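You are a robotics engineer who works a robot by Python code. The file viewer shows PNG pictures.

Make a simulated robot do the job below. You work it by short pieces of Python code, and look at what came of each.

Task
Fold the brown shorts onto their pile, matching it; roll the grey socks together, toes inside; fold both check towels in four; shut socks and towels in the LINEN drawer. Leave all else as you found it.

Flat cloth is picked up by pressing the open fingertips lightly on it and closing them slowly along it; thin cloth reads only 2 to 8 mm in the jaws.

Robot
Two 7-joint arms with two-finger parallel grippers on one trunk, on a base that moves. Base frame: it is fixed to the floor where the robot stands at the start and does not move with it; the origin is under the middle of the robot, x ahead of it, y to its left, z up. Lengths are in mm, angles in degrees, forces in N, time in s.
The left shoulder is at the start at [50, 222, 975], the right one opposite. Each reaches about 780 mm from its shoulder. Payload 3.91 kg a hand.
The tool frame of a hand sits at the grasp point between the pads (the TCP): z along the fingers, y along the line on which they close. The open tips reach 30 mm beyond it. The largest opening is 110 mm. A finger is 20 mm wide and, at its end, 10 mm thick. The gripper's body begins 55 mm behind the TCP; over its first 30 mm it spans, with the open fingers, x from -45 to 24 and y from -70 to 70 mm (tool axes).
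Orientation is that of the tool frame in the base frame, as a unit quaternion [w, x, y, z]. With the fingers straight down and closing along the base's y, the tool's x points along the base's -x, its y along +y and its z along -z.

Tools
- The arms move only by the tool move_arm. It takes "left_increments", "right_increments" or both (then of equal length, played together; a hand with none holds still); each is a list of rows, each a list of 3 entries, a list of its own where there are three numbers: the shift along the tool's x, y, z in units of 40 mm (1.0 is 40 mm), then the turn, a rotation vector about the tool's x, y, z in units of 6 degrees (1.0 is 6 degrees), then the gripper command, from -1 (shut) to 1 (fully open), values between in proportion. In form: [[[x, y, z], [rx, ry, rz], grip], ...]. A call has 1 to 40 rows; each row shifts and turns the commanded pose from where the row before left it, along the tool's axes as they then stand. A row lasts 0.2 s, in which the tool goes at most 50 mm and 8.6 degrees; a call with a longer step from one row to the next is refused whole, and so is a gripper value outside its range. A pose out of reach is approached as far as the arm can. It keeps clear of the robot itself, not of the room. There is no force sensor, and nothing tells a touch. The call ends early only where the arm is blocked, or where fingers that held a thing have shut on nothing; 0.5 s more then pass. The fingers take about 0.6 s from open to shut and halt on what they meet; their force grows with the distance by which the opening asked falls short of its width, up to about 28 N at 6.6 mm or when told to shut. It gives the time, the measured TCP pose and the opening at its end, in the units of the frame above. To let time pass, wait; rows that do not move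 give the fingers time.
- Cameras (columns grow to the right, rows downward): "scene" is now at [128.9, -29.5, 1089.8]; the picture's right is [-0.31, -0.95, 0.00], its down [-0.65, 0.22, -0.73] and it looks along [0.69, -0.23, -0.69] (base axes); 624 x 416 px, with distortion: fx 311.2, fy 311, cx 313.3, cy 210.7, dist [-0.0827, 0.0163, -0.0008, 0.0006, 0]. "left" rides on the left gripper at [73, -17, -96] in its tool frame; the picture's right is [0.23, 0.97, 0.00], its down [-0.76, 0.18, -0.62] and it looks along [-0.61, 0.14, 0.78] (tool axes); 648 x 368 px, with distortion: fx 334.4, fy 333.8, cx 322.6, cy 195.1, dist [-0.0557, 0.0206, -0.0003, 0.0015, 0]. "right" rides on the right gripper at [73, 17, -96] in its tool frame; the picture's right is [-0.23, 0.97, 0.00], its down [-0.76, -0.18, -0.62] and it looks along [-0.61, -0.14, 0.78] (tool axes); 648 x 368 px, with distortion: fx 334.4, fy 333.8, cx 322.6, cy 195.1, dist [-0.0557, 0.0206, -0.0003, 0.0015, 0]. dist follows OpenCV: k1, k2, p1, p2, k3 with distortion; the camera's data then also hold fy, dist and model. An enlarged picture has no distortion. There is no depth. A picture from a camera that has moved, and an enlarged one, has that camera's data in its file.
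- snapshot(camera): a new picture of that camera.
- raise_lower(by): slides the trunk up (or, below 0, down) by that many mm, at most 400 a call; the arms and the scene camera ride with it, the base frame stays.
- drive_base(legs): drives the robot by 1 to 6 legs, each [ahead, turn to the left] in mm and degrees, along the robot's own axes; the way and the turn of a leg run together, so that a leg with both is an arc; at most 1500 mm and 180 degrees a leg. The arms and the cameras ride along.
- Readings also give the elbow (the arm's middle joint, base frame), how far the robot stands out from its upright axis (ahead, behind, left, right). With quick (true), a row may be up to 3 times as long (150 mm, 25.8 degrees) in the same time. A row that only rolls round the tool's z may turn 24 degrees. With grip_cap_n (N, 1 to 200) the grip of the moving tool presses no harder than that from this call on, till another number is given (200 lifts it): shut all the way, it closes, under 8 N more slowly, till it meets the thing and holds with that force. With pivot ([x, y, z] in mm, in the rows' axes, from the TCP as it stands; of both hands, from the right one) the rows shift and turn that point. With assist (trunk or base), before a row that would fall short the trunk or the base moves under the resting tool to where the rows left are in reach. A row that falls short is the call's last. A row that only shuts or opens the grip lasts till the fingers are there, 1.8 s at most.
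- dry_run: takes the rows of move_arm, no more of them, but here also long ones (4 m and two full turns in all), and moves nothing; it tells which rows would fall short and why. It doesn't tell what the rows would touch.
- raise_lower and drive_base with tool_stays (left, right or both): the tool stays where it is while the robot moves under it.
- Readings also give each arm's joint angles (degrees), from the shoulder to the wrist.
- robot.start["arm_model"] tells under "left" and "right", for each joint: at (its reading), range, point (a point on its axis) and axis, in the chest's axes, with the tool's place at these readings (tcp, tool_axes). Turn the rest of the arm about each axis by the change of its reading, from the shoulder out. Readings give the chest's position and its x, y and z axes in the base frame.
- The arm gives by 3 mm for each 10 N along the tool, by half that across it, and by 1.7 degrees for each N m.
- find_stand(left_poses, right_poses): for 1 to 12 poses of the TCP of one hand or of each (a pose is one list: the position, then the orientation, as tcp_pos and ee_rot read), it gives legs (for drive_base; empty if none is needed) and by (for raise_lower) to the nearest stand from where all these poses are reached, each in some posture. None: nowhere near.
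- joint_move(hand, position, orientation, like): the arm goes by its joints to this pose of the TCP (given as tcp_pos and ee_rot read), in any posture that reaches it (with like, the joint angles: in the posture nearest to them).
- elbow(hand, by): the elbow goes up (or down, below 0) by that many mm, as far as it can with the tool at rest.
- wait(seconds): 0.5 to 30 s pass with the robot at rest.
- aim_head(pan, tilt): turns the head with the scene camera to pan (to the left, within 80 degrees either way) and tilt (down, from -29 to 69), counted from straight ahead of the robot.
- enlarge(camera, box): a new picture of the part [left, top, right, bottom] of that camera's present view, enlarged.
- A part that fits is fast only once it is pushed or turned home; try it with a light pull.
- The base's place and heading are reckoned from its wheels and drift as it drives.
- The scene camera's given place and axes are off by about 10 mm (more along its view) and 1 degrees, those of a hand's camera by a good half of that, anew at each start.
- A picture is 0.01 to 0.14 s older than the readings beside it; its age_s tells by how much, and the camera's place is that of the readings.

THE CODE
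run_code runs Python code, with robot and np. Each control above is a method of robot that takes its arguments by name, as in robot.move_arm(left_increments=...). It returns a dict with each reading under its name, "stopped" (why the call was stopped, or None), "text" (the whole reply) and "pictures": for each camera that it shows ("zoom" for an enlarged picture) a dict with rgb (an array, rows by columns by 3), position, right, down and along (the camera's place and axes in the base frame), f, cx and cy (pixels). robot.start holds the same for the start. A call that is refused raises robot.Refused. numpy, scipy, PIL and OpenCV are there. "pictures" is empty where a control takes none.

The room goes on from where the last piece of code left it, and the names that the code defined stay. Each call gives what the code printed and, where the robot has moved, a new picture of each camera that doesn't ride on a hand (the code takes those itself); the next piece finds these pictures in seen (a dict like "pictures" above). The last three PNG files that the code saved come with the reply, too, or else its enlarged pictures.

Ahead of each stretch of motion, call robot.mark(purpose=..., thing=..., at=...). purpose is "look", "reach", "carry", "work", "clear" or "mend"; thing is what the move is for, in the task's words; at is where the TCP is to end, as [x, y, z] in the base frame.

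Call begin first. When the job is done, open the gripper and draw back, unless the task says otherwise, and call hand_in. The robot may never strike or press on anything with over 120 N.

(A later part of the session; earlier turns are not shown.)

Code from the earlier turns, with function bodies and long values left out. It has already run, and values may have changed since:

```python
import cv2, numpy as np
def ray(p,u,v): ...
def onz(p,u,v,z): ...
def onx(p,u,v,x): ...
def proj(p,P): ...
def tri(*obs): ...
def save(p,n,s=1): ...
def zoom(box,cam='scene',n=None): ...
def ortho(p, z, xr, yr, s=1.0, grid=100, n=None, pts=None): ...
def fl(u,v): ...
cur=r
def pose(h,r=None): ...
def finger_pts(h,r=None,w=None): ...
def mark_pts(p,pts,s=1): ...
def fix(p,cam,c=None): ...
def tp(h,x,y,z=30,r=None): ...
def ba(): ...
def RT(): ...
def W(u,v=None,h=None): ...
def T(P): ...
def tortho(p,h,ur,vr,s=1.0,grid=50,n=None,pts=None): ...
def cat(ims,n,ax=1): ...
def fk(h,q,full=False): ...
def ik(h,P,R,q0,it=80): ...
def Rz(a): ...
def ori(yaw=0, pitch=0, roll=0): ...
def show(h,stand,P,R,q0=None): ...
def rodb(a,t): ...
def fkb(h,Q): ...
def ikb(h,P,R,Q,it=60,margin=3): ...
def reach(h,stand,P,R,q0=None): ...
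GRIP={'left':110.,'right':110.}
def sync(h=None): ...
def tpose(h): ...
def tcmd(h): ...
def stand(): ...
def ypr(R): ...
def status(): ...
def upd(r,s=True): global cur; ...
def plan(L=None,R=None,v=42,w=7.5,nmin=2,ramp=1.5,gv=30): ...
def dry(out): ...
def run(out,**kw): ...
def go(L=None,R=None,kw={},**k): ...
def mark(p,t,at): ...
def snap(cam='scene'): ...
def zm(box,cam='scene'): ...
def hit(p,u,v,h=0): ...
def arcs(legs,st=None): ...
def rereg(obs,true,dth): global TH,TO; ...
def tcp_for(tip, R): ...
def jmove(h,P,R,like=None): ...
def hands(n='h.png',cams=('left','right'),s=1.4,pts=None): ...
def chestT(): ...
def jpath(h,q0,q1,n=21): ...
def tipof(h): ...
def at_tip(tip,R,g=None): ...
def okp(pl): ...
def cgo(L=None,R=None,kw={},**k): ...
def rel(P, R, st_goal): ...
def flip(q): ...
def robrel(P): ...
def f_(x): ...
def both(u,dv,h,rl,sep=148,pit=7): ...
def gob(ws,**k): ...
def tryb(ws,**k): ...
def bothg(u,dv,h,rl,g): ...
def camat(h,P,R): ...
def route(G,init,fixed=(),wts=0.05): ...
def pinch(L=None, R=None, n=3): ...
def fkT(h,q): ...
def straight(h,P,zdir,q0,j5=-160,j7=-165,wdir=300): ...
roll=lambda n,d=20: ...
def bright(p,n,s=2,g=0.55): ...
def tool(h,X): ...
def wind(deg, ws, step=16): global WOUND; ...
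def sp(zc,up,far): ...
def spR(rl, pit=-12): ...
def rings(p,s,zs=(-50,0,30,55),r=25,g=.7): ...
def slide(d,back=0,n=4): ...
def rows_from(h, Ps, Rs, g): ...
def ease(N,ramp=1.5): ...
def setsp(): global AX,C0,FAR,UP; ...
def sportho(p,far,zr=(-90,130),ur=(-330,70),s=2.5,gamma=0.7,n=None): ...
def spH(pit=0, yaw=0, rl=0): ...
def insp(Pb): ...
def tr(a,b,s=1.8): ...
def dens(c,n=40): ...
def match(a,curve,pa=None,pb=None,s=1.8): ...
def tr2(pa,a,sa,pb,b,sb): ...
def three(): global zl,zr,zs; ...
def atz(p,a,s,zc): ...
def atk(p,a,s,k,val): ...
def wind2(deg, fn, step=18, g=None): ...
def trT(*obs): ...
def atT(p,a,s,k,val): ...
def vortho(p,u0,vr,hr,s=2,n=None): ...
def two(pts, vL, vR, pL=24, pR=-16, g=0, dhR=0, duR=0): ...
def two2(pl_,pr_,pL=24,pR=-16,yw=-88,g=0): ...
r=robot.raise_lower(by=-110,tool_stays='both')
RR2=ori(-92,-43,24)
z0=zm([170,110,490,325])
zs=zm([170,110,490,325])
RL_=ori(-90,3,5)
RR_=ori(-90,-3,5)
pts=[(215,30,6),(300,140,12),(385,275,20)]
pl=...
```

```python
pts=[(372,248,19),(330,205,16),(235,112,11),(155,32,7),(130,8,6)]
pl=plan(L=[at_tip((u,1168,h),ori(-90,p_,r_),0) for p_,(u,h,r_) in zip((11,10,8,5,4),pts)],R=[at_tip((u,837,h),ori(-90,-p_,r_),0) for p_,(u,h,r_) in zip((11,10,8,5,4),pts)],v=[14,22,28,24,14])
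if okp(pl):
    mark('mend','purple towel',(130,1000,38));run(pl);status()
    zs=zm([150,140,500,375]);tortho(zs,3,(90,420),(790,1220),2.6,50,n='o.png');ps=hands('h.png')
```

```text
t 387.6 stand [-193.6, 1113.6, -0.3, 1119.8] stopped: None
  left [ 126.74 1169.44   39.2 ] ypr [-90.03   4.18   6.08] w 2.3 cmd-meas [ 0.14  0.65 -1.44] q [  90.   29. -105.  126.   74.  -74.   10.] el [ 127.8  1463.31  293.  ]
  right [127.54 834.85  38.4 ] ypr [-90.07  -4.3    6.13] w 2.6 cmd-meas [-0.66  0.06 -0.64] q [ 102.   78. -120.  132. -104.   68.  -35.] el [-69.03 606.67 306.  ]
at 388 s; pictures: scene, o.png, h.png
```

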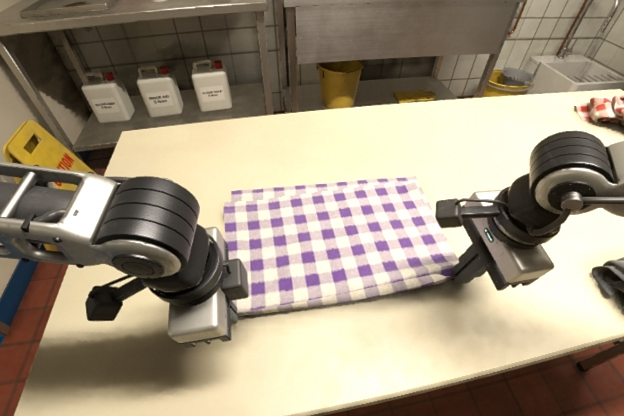

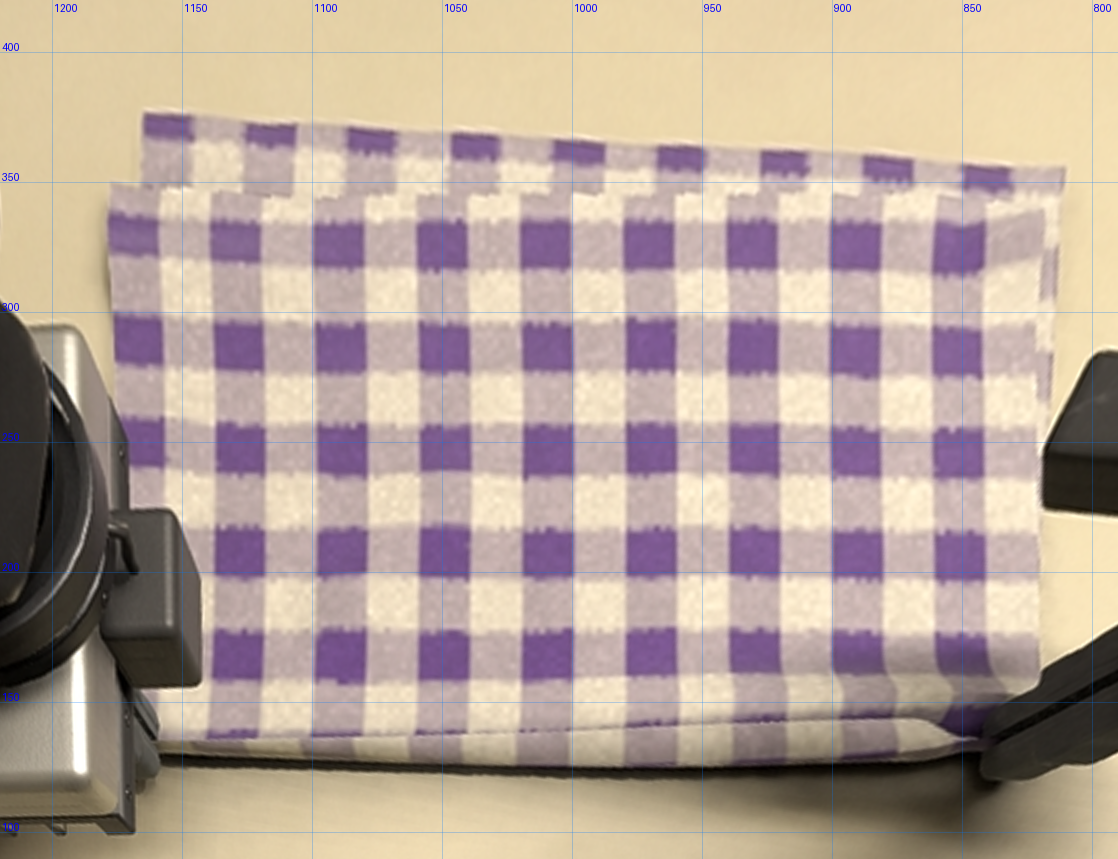

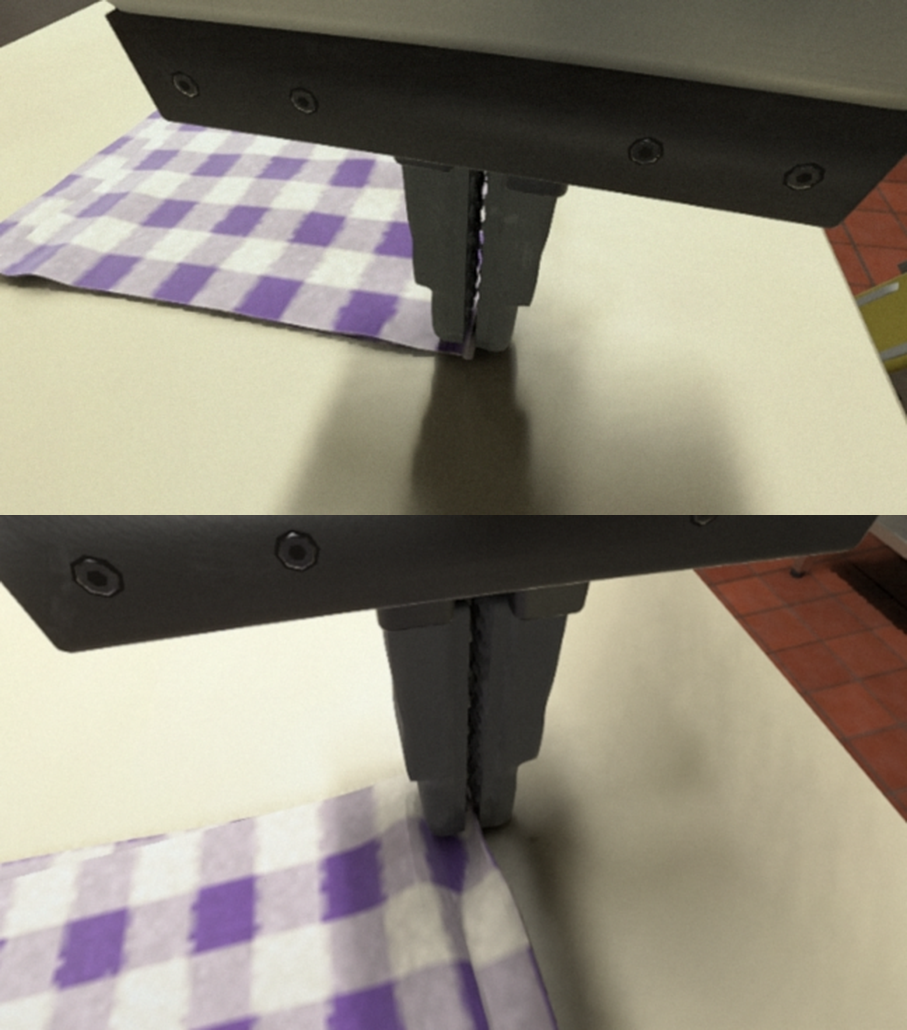

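```python
RL_=ori(-90,4,3);RR_=ori(-90,-4,3)
mark('clear','purple towel',(90,1000,90))
cgo(L=[at_tip((121,1168,8),RL_,22),at_tip((88,1168,8),RL_,24),at_tip((85,1175,55),RL_,30)],R=[at_tip((121,837,8),RR_,22),at_tip((88,837,8),RR_,24),at_tip((88,830,55),RR_,30)],v=[10,12,20],gv=14);status()
zs=zm([150,140,500,375]);tortho(zs,3,(70,420),(790,1220),2.6,50,n='o.png');ps=hands('h.png')
```

```text
t 389.9 stand [-193.6, 1113.6, -0.3, 1121.7] stopped: None
  left [  83.63 1176.28   85.  ] ypr [-90.06   3.92   2.55] w 29.0 cmd-meas [-0.2   0.81 -0.11] q [  95.   30. -101.  134.   84.  -78.   14.] el [ 124.59 1469.84  320.  ]
  right [ 86.63 827.87  85.8 ] ypr [-90.03  -4.34   3.03] w 30.0 cmd-meas [-0.19  0.04 -0.91] q [ 106.   87. -113.  140.  -95.   80.  -37.] el [-113.13  597.68  303.  ]
at 390 s; pictures: scene, o.png, h.png
```

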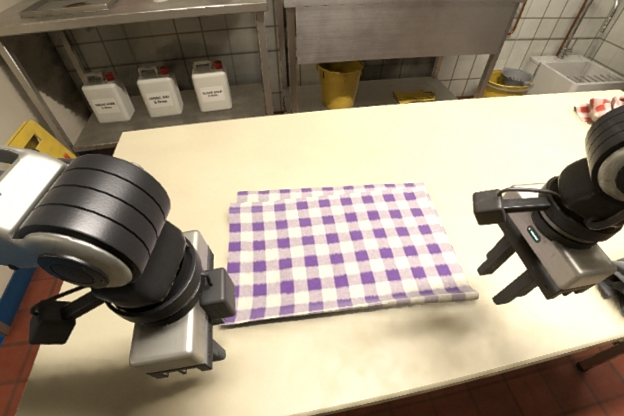

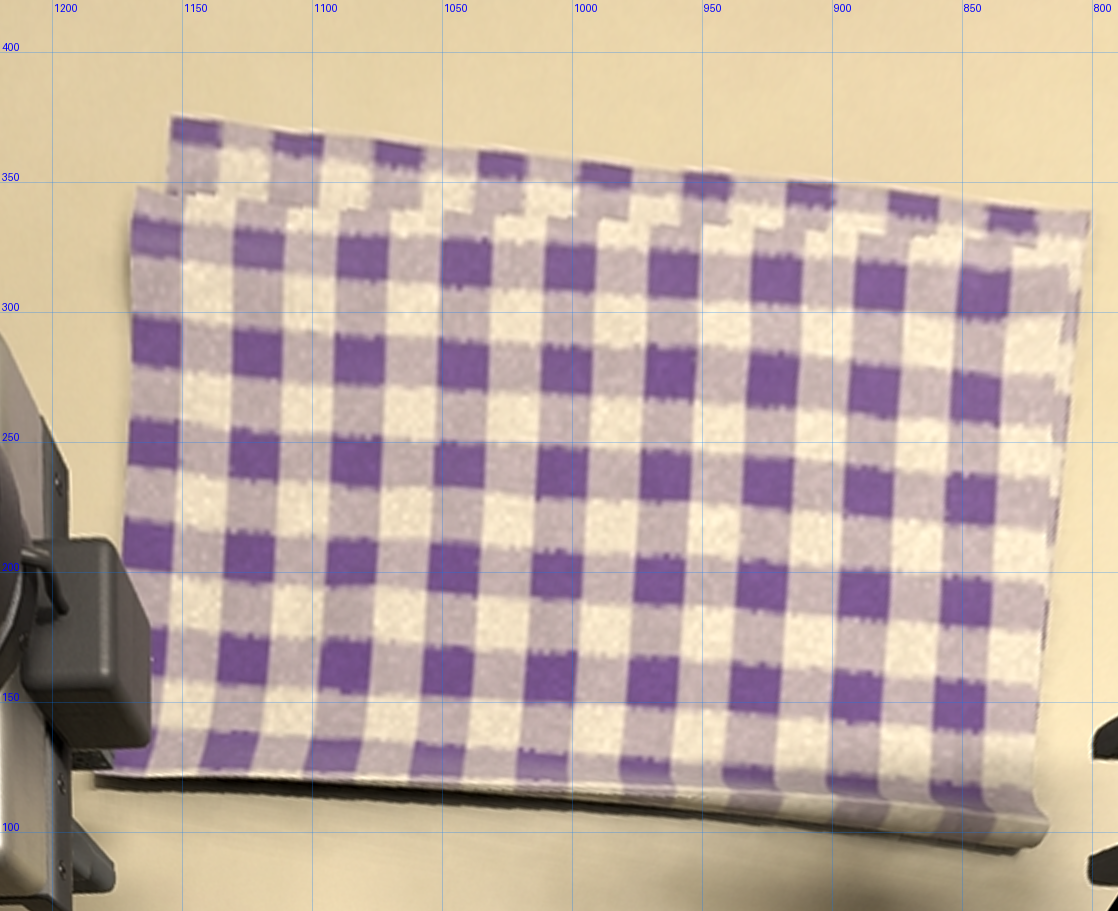

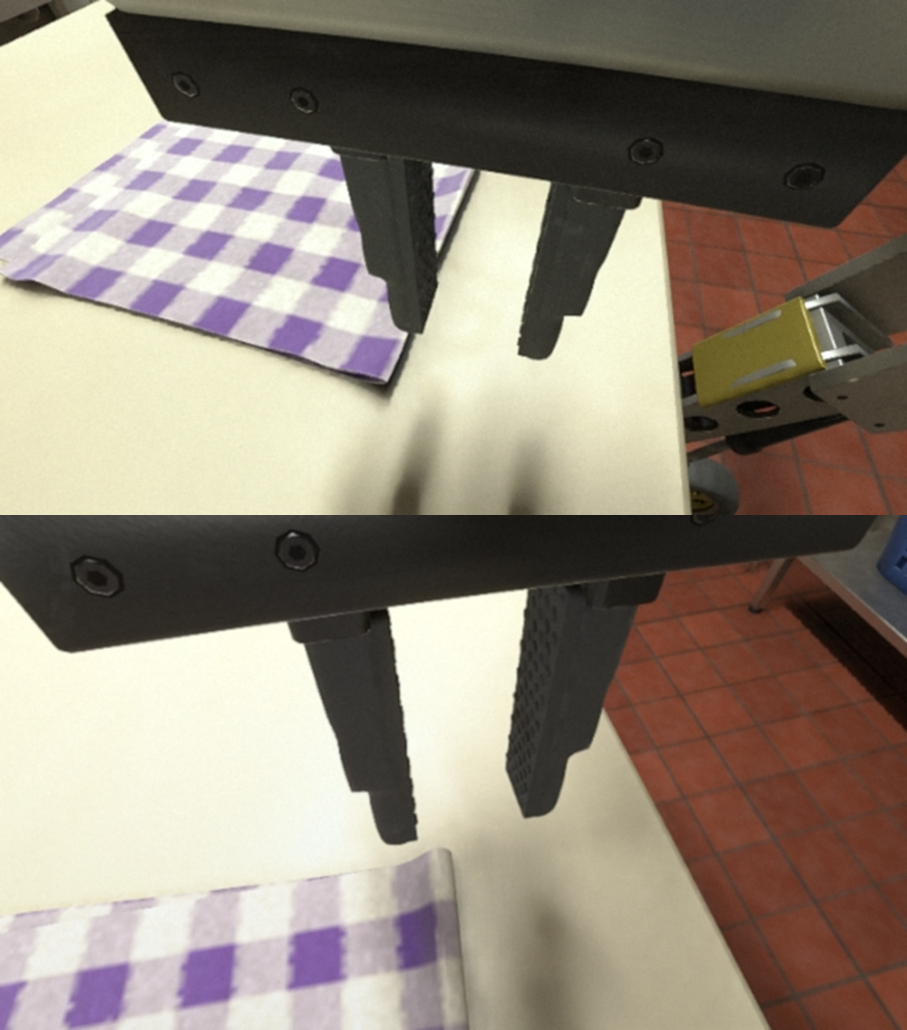

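```python
ql=cur['left_joint angles'];qr=cur['right_joint angles']
for hd in(-22,-32):
    st=(-193.6,1113.6,hd,1121);print('heading',hd)
    q=show('left',st,*at_tip((312,818,2),ori(176,-12,-4))[:2],ql)
    q=show('left',st,*at_tip((322,985,180),ori(176,-12,0))[:2],q)
    q=show('left',st,*at_tip((338,1160,8),ori(176,-12,-25))[:2],q)
    q=show('right',st,*at_tip((112,830,2),ori(-4,8,4))[:2],qr)
    q=show('right',st,*at_tip((125,1000,180),ori(-4,12,15))[:2],q)
    q=show('right',st,*at_tip((138,1172,8),ori(-4,12,25))[:2],q)
print(ori(-4,8,4)[:,1],ori(176,-12,-4)[:,1],ori(176,-12,-4)[:,2])
```

```text
heading -22
left [305.64 816.39  31.27] q [  80.  -20.  -90.   28.   70.  -79. -113.] err 12 3 sh [ -64. 1301.  301.] el [ 140. 1088.  254.] wr [257. 827. 218.]
left [315.78 985.44 209.34] q [ 106.   19.  -96.   81.   93.  -90. -101.] err 0 0 sh [ -64. 1301.  301.] el [ 223. 1271.  378.] wr [276. 988. 395.]
left [ 330.91 1148.06   34.6 ] q [  92.   33. -112.   94.   74.  -92. -101.] err 0 0 sh [ -64. 1301.  301.] el [ 232. 1338.  304.] wr [ 286. 1072.  203.]
right [107.69 828.22  31.64] q [  88.   49. -105.  120. -104.   69. -124.] err 0 0 sh [-230.  889.  301.] el [-113.  615.  290.] wr [ 80. 817. 219.]
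right [118.25 992.86 208.34] q [ 111.   27.  -93.  121.  -78.   69. -102.] err 0 0 sh [-230.  889.  301.] el [-39. 683. 400.] wr [ 75. 948. 388.]
right [ 130.91 1160.06   34.6 ] q [  72.    0.  -95.  106. -121.   66.  -87.] err 0 0 sh [-230.  889.  301.] el [ 38. 800. 206.] wr [  86. 1084.  203.]
heading -32
left [305.64 816.39  31.27] q [  84.   -5.  -99.   41.   79.  -81. -104.] err 0 0 sh [ -33. 1276.  301.] el [ 189. 1080.  266.] wr [265. 806. 217.]
left [315.78 985.44 209.34] q [110.  34. -99.  93.  94. -90. -95.] err 0 0 sh [ -33. 1276.  301.] el [ 253. 1276.  384.] wr [276. 988. 395.]
left [ 330.91 1148.06   34.6 ] q [  92.   49. -111.  104.   72.  -94.  -97.] err 0 0 sh [ -33. 1276.  301.] el [ 257. 1343.  301.] wr [ 286. 1072.  203.]
right [107.69 828.22  31.64] q [  88.   34. -104.  110. -100.   68. -130.] err 0 0 sh [-269.  899.  301.] el [-132.  634.  288.] wr [ 80. 817. 219.]
right [118.25 992.86 208.34] q [ 109.   16.  -91.  113.  -77.   69. -110.] err 0 0 sh [-269.  899.  301.] el [-70. 698. 397.] wr [ 75. 948. 388.]
right [ 130.91 1160.06   34.6 ] q [  72.   -9.  -95.   99. -117.   64.  -95.] err 0 0 sh [-269.  899.  301.] el [ -0. 809. 207.] wr [  86. 1084.  203.]
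[0.07 1.   0.07] [-0.07 -1.   -0.07] [ 0.21  0.05 -0.98]
at 390 s; pictures: none, as the robot has not moved
```

```python
mark('reach','purple towel',(112,830,90))
r=robot.drive_base(legs=[[0,-30]],tool_stays='right');upd(r,True);GRIP['left']=30;GRIP['right']=30;status()
r=robot.aim_head(pan=8,tilt=50);upd(r,False)
p=snap('scene');tortho(p,3,(-30,420),(740,1260),2.2,50,n='o.png')
```

```text
t 394.9 stand [-195.2, 1113.3, -30.3, 1119.5] stopped: None
  left [  76.57 1030.91   85.3 ] ypr [-119.66    3.92    2.98] w 29.0 cmd-meas [0. 0. 0.] q [  95.   30. -100.  134.   84.  -78.   15.] el [ 256.92 1266.12  319.  ]
  right [ 88.43 829.11  85.4 ] ypr [-89.92  -4.07   2.81] w 30.0 cmd-meas [0. 0. 0.] q [ 103.   37. -110.  114.  -84.   70.  -46.] el [-134.02  634.56  348.  ]
at 396 s; pictures: scene, o.png
```

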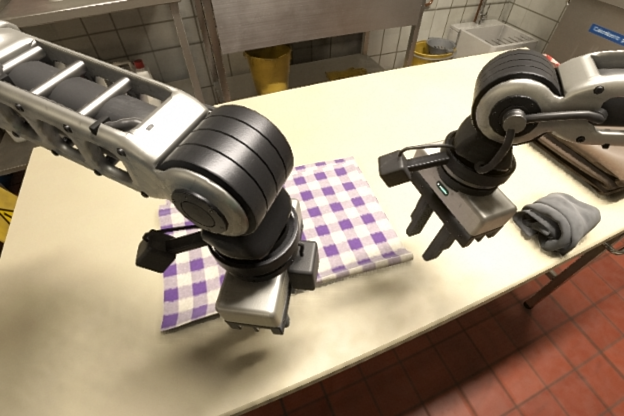

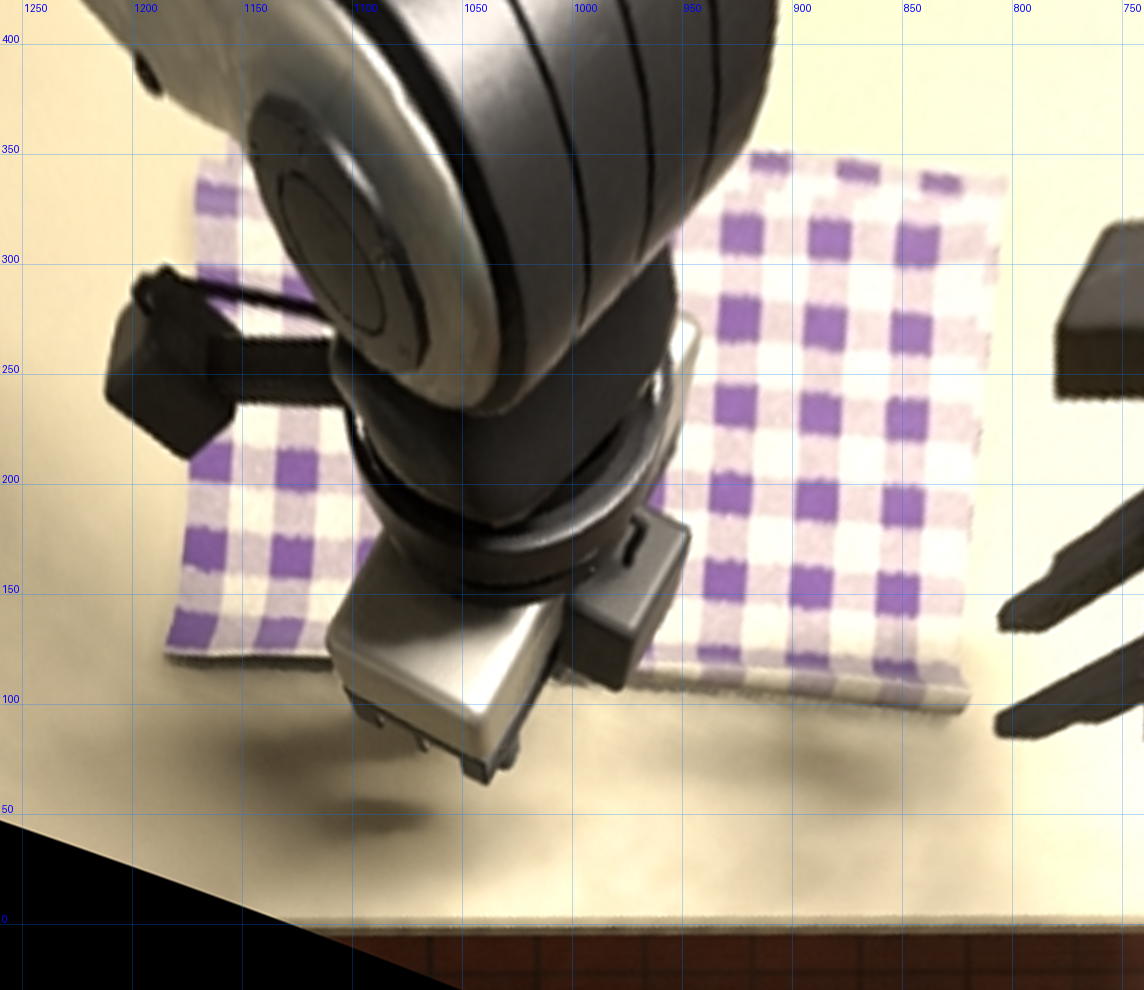

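```python
RL_=ori(176,-9,-4);RR_=ori(-4,6,4)
mark('reach','purple towel',(116,834,30))
cgo(L=[at_tip((230,925,85),ori(-155,-4,0),37),at_tip((312,818,32),RL_,37),at_tip((313,816,1.5),RL_,37)],
    R=[at_tip((100,828,62),ori(-38,2,3),37),at_tip((115,834,32),RR_,37),at_tip((116,834,1.2),RR_,37)],v=[36,28,12]);status()
pinch(L=np.array([1,12,0.]),R=np.array([1,12,0.]),n=4);status()
ps=hands('h.png')
```

```text
t 399.8 stand [-195.2, 1113.3, -30.3, 1118.8] stopped: None
  left [307.78 814.17  32.9 ] ypr [175.8   -9.09  -4.05] w 38.0 cmd-meas [ 0.39  0.1  -1.84] q [  84.  -15. -100.   23.   86.  -81. -115.] el [ 153.03 1059.36  263.  ]
  right [112.75 832.89  32.9 ] ypr [-4.17  6.08  4.01] w 36.0 cmd-meas [-0.02 -0.75 -1.94] q [  95.   34. -111.  109.  -94.   64. -130.] el [-113.89  641.24  315.  ]
t 401.4 stand [-195.2, 1113.3, -30.3, 1119.0] stopped: None
  left [308.47 825.57  33.1 ] ypr [175.89  -8.88  -3.9 ] w 6.6 cmd-meas [ 0.71  0.69 -2.04] q [  86.  -10. -104.   33.   89.  -80. -110.] el [ 174.96 1078.57  271.  ]
  right [114.39 844.06  33.  ] ypr [-4.28  6.32  3.93] w 2.6 cmd-meas [-0.66  0.08 -2.04] q [  95.   32. -111.  110.  -95.   64. -127.] el [-106.55  645.62  315.  ]
at 401 s; pictures: scene, h.png
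```

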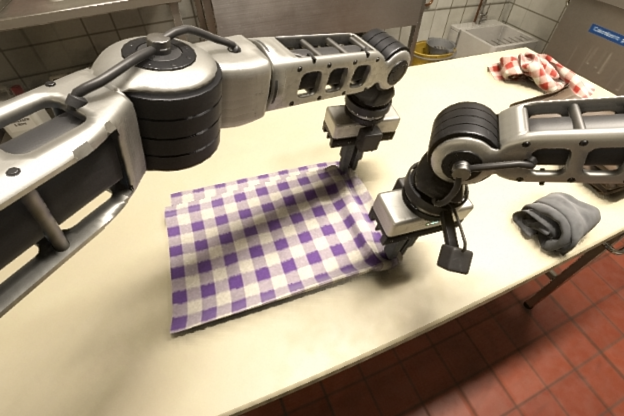

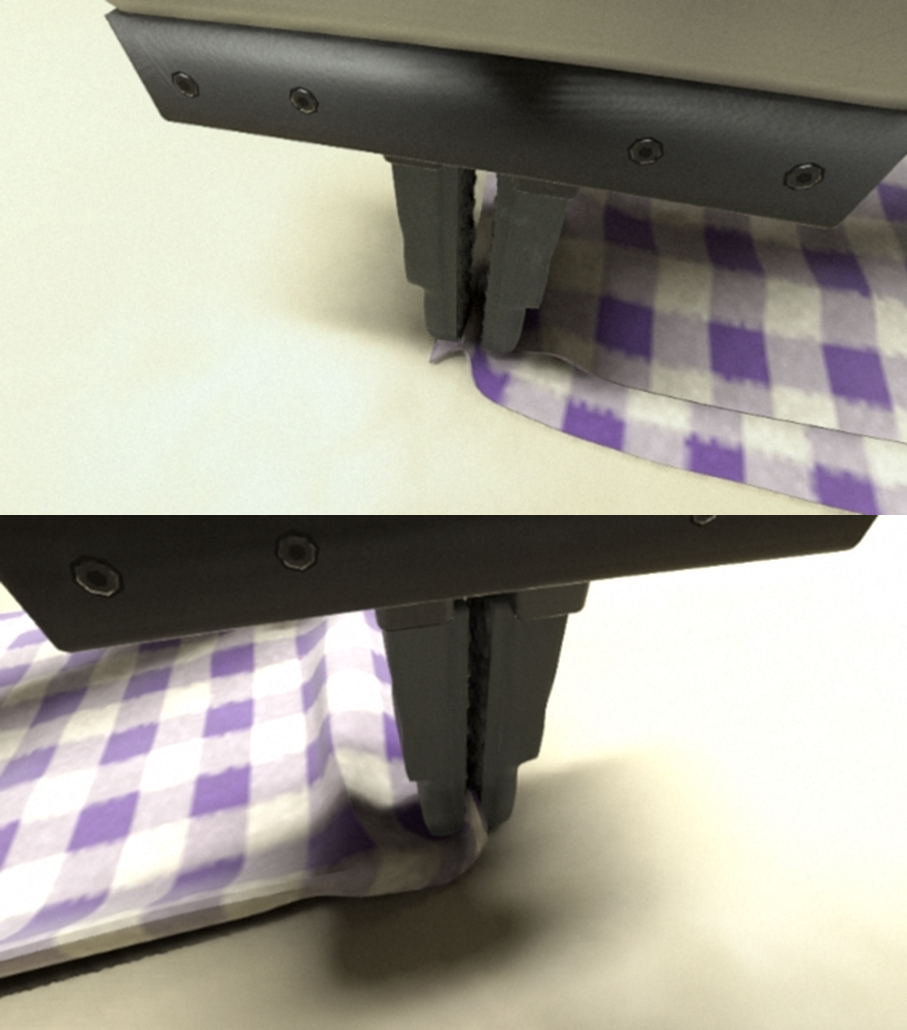

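```python
path=[(10,24),(78,96),(148,160),(205,118),(272,54),(294,32)]
Lw=[];Rw=[]
for (dv,h),rl,rr in zip(path,(-3,0,3,8,12,14),(4,8,12,10,6,4)):
    f_=dv/312
    Lw.append(at_tip((314+26*f_,828+dv+4*f_,h),ori(176,-9,rl),0));Rw.append(at_tip((117+26*f_,846+dv+2*f_,h),ori(-4,8,rr),0))
pl=plan(L=Lw,R=Rw,v=[14,26,26,22,24,14])
if okp(pl):
    mark('work','purple towel',Rw[-1][0]);run(pl);status()
    p=snap('scene');tortho(p,5,(70,420),(900,1260),2.8,50,n='o.png');ps=hands('h.png')
```

```text
t 406.1 stand [-195.1, 1113.3, -30.3, 1119.6] stopped: None
  left [ 334.35 1132.87   60.8 ] ypr [175.91  -8.98  13.97] w 2.0 cmd-meas [-0.03  0.38 -0.05] q [  90.   67. -100.  110.   82.  -64. -108.] el [ 210.07 1446.67  295.  ]
  right [ 137.58 1139.79   61.7 ] ypr [-4.22  8.05  4.03] w 2.6 cmd-meas [-0.39  0.31 -0.06] q [  99.  -20. -106.   91.  -89.   66.  -95.] el [ 31.53 865.67 338.  ]
at 406 s; pictures: scene, o.png, h.png
```

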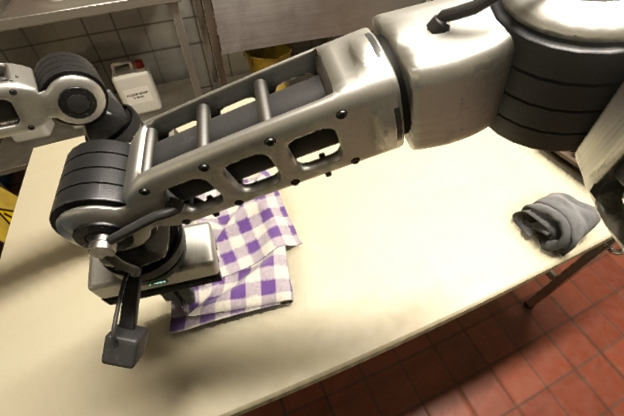

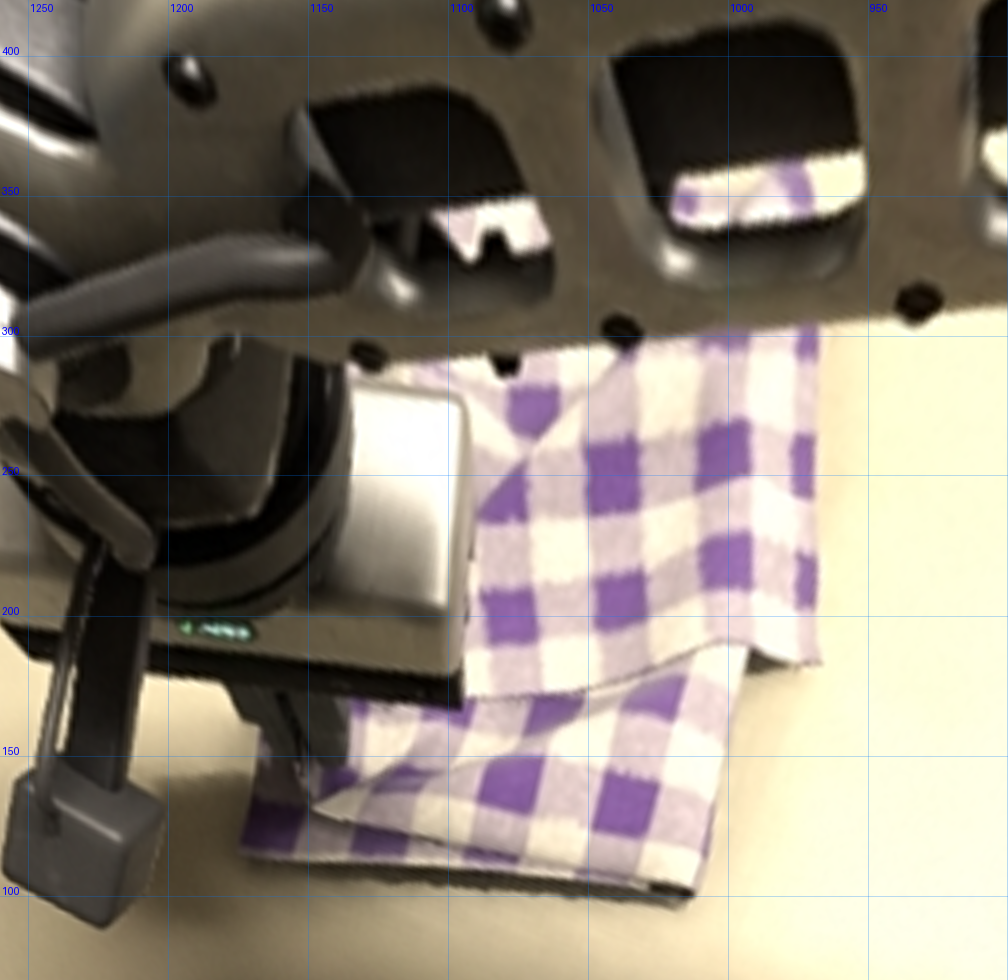

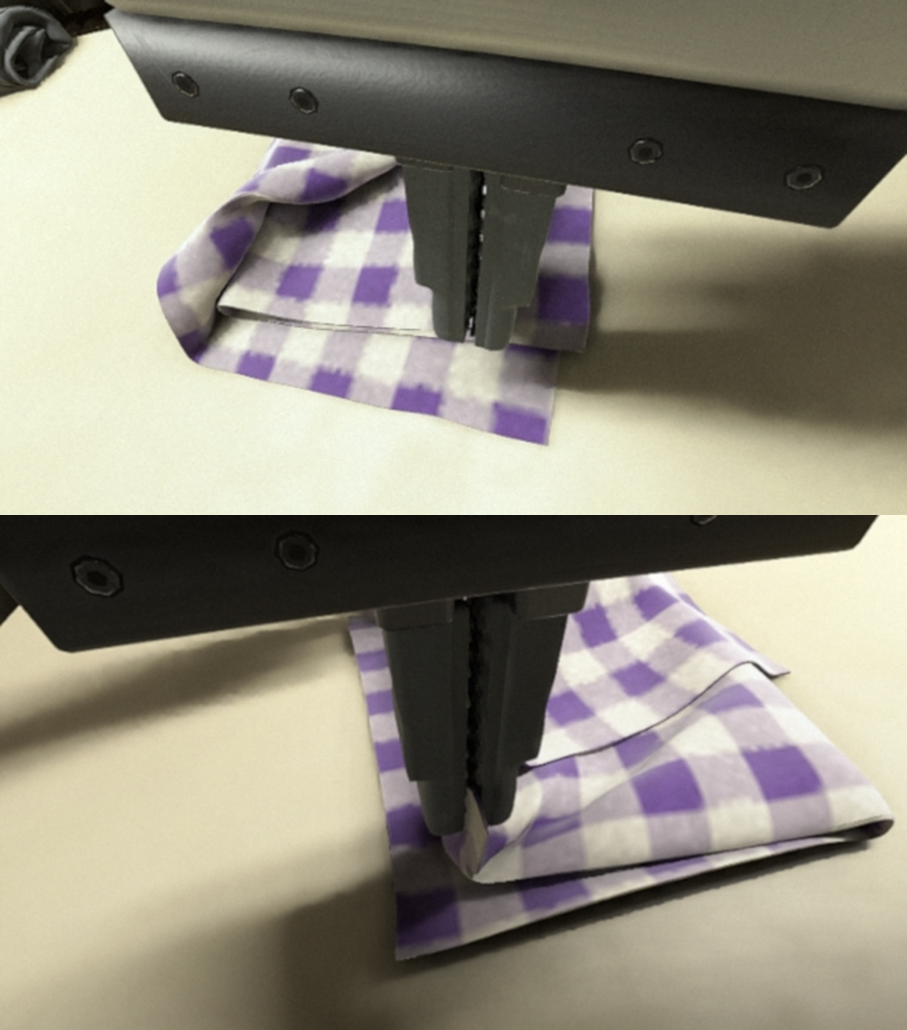

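```python
def gh(c,u,v,h,s=1.4,row=0):
    # pixel in the rotated hands() picture -> table point at height h
    v=v-row*int(368*s);return atT(ps[c],(648*s-1-u,int(368*s)-1-v),s,2,h)
print('far-left top',gh('left',586,352,4),'bottom',gh('left',547,445,2),'inner fold',gh('left',218,312,6),'outer fold',gh('left',195,360,3))
print('near-left',gh('right',397,960,2,row=1),'near fold',gh('right',892,828,5,row=1),'flap corner',gh('right',790,675,2,row=1))
print(tipof('left'),tipof('right'))
```

```text
far-left top [ 339. 1161.    4.] bottom [ 371. 1149.    2.] inner fold [332. 994.   6.] outer fold [355. 990.   3.]
near-left [ 116. 1174.    2.] near fold [ 100. 1009.    5.] flap corner [181. 971.   2.]
[ 338.51 1125.4    32.04] [ 141.92 1141.57   32.07]
at 406 s; pictures: none, as the robot has not moved
```

```python
path=[(1085,88,.75),(1008,160,.5),(980,152,.42),(1030,118,.6),(1100,50,.85),(1143,13,1)]
Lw=[];Rw=[]
for (v_,h,f_),rl,rr in zip(path,(10,4,3,8,12,16),(7,12,12,10,6,4)):
    Lw.append(at_tip((309+24*f_,v_-15,h),ori(176,-9,rl),0));Rw.append(at_tip((112+24*f_,v_,h),ori(-4,8,rr),0))
pl=plan(L=Lw,R=Rw,v=[24,26,14,20,24,14])
if okp(pl):
    mark('mend','purple towel',Rw[-1][0]);run(pl);status()
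    p=snap('scene');tortho(p,5,(70,420),(900,1260),2.8,50,n='o.png');ps=hands('h.png')
```

```text
t 411.1 stand [-195.1, 1113.2, -30.3, 1118.6] stopped: None
  left [ 328.74 1136.33   41.1 ] ypr [175.82  -9.15  15.93] w 2.0 cmd-meas [0.15 0.15 0.38] q [  88.   68. -103.  111.   80.  -59. -108.] el [ 205.88 1453.03  290.  ]
  right [ 132.11 1140.84   43.4 ] ypr [-4.09  8.26  4.17] w 2.6 cmd-meas [-0.42  0.39 -0.76] q [  97.  -20. -107.   91.  -92.   66.  -93.] el [ 32.51 865.85 325.  ]
at 411 s; pictures: scene, o.png, h.png
```

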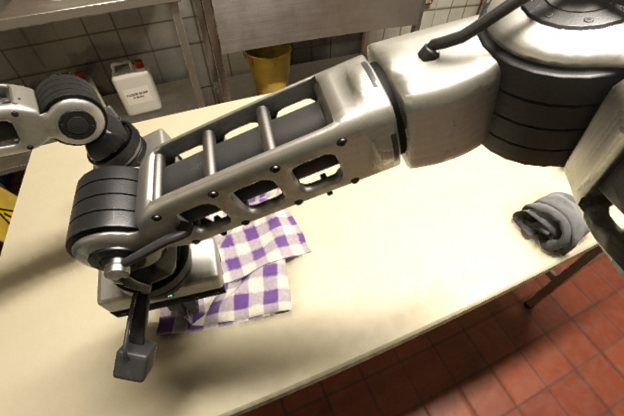

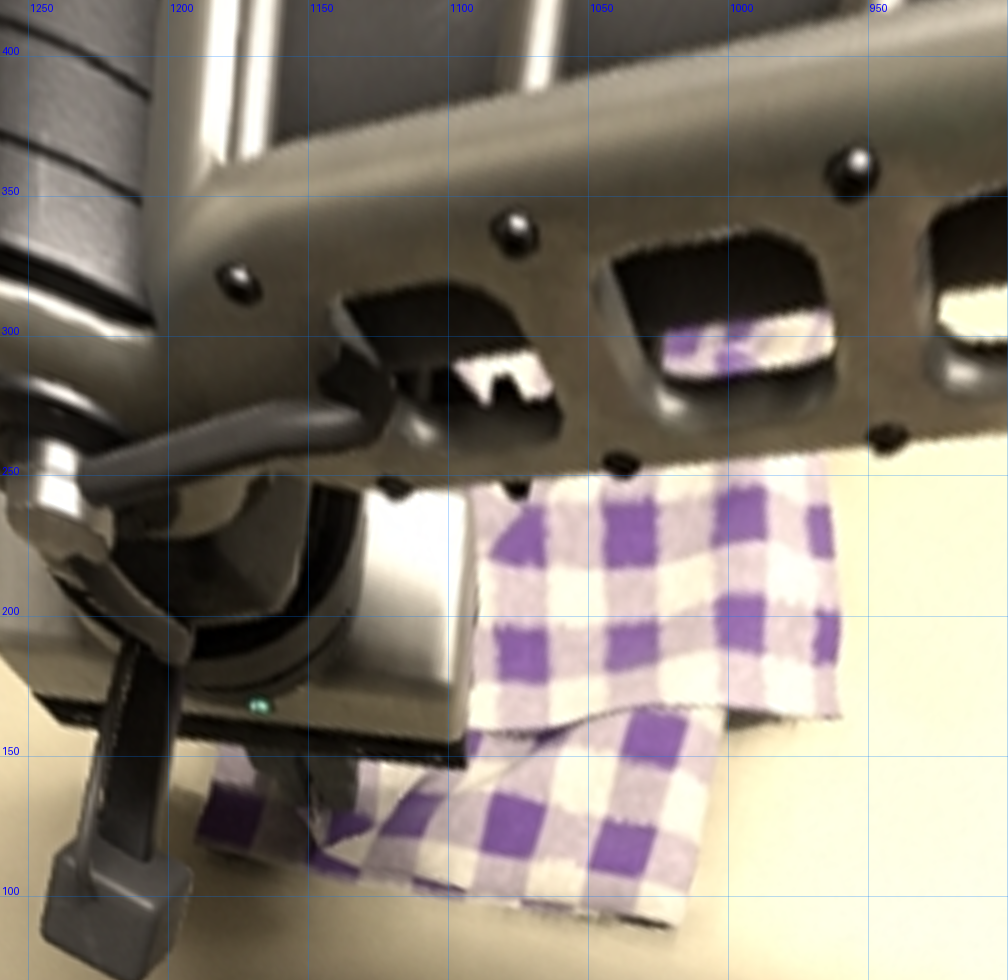

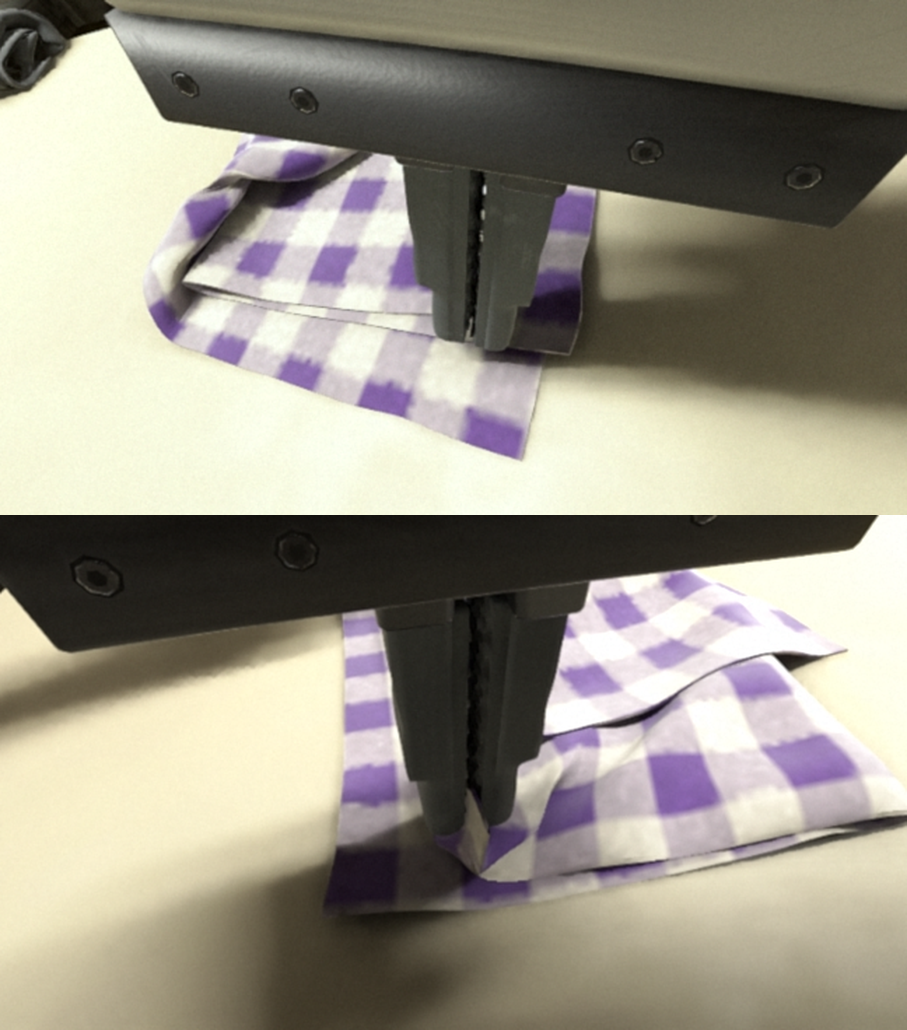

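```python
RL_=ori(176,-9,8);RR_=ori(-4,8,3)
pl=plan(L=[at_tip((335,1136,11),RL_,0),at_tip((336,1146,11),RL_,22),at_tip((339,1172,11),RL_,24),at_tip((340,1185,70),RL_,34)],
        R=[at_tip((138,1151,11),RR_,0),at_tip((140,1160,11),RR_,22),at_tip((143,1186,12),ori(-4,8,12),24),at_tip((135,1170,75),ori(-4,8,14),34)],v=[10,10,12,22],gv=14)
if okp(pl):
    mark('clear','purple towel',(135,1170,105));run(pl);status()
    ps=hands('h.png')
```

```text
t 413.5 stand [-195.2, 1113.3, -30.3, 1118.5] stopped: None
  left [ 335.29 1188.93   99.3 ] ypr [175.74  -9.02   8.02] w 32.7 cmd-meas [0.31 0.51 0.04] q [  95.   74.  -98.  114.   85.  -75. -114.] el [ 185.96 1478.9   304.  ]
  right [ 130.48 1162.8   104.2 ] ypr [-4.11  7.9  14.  ] w 33.0 cmd-meas [-0.14  0.32 -0.37] q [ 99. -15. -98.  95. -89.  64. -94.] el [ 28.19 844.75 340.  ]
at 413 s; pictures: scene, h.png
```

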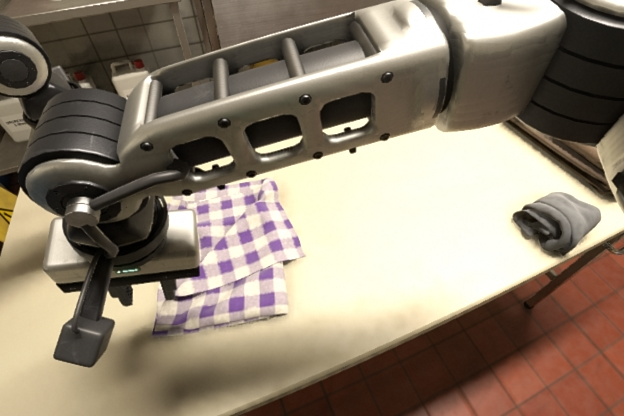

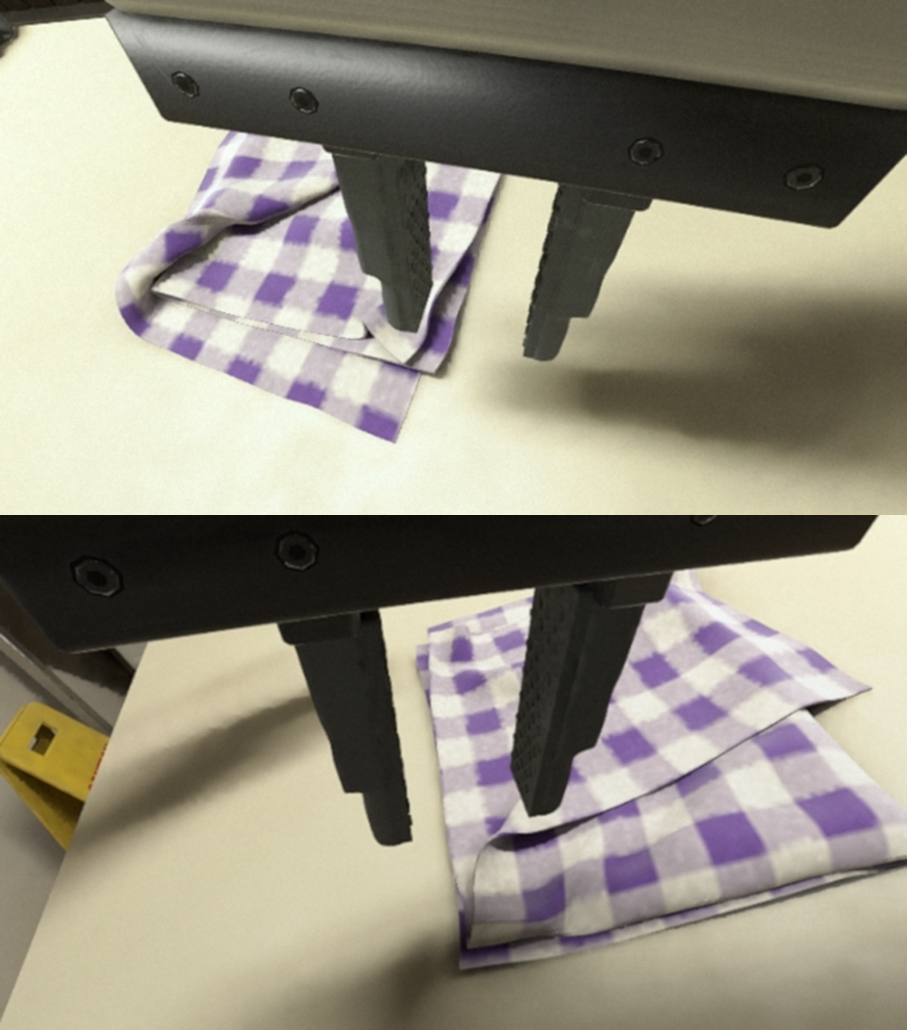

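```python
RL_=ori(135,0,-4)
pl=plan(L=[at_tip((300,1130,110),ori(160,-4,3),32),at_tip((178,990,62),RL_,32)],R=[at_tip((100,960,130),ori(-30,4,6),34),at_tip((110,760,170),ori(-60,0,0),40)],v=36)
if okp(pl):
    mark('mend','purple towel',(178,990,92));run(pl);status()
    p=snap('scene');tortho(p,5,(70,420),(900,1260),2.8,50,n='o.png');ps=hands('h.png',cams=('left',),s=1.8)
```

```text
t 416.7 stand [-195.1, 1113.3, -30.3, 1119.2] stopped: None
  left [176.4  988.49  91.6 ] ypr [135.06  -0.08  -4.05] w 32.7 cmd-meas [0.12 0.03 0.33] q [  96.   27. -100.  110.   91.  -85. -112.] el [ 255.65 1250.65  324.  ]
  right [110.34 759.59 199.4 ] ypr [-59.97  -0.     0.  ] w 38.9 cmd-meas [-0.34  0.41  0.6 ] q [ 111.   39. -101.  100.  -74.   90.  -91.] el [-150.66  636.63  384.  ]
at 417 s; pictures: scene, o.png, h.png
```

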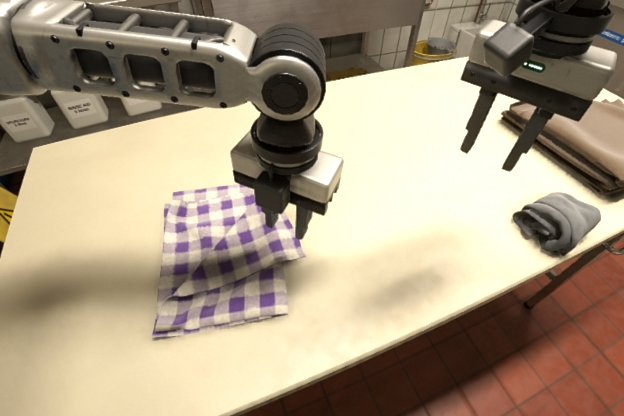

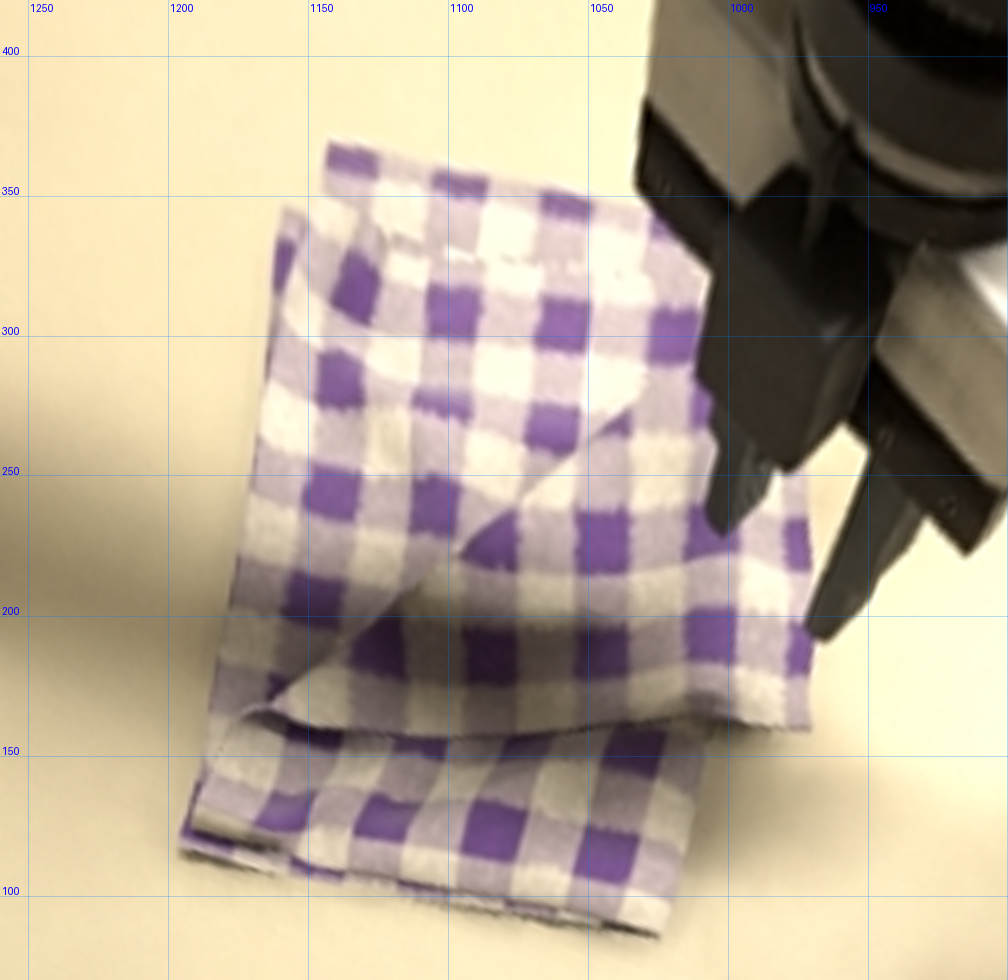

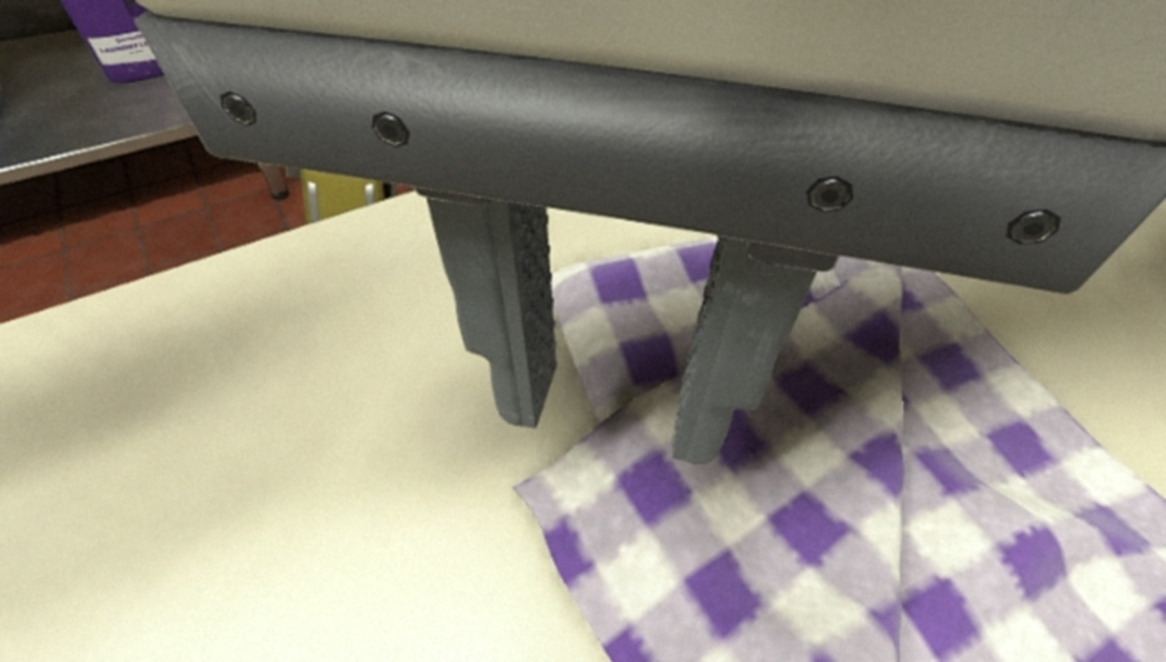

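```python
RL_=ori(135,0,-4);n_=np.array([.75,.66,0])
mark('mend','purple towel',(169,980,31))
cgo(L=[at_tip((169,980,25),RL_,34),at_tip((168.5,979.5,1.0),RL_,34)],v=[22,12])
pinch(L=np.array([8.5,8.5,0.]),n=4);status()
ps=hands('c.png',cams=('left',),s=1.4)
s0=tipof('left').copy();s0[2]=0
pl=plan(L=[at_tip(s0+n_*s_+[0,0,h],ori(y_,0,r_),0) for s_,h,y_,r_ in((8,22,135,-3),(60,72,136,0),(110,104,138,4),(165,70,140,8),(214,22,142,12))],v=[14,24,22,22,18])
if cur['left_width']>0.7 and okp(pl):
    run(pl);status()
    p=snap('scene');tortho(p,5,(70,420),(900,1260),2.8,50,n='o.png');ps=hands('h.png',cams=('left',),s=1.8)
```

```text
t 419.5 stand [-195.2, 1113.3, -30.3, 1119.2] stopped: None
  left [174.97 986.3   31.7 ] ypr [134.91  -0.13  -3.95] w 2.0 cmd-meas [ 0.56  0.22 -0.77] q [  89.   26. -104.  108.   83.  -80. -112.] el [ 255.1  1242.42  290.  ]
  right [109.88 759.92 199.4 ] ypr [-59.97   0.09   0.07] w 38.9 cmd-meas [0.12 0.08 0.6 ] q [ 111.   39. -101.  100.  -74.   90.  -91.] el [-150.66  636.63  384.  ]
t 423.3 stand [-195.2, 1113.3, -30.3, 1119.7] stopped: None
  left [ 341.38 1133.32   51.3 ] ypr [141.97   0.14  11.76] w 2.0 cmd-meas [-0.56  0.54  0.04] q [  87.   59.  -98.   94.   99.  -75. -155.] el [ 229.44 1412.57  288.  ]
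  right [109.97 759.93 199.5 ] ypr [-59.97   0.09   0.07] w 38.9 cmd-meas [0.03 0.07 0.5 ] q [ 111.   39. -101.  100.  -74.   90.  -91.] el [-150.48  635.65  384.  ]
at 423 s; pictures: scene, c.png, o.png, h.png
```

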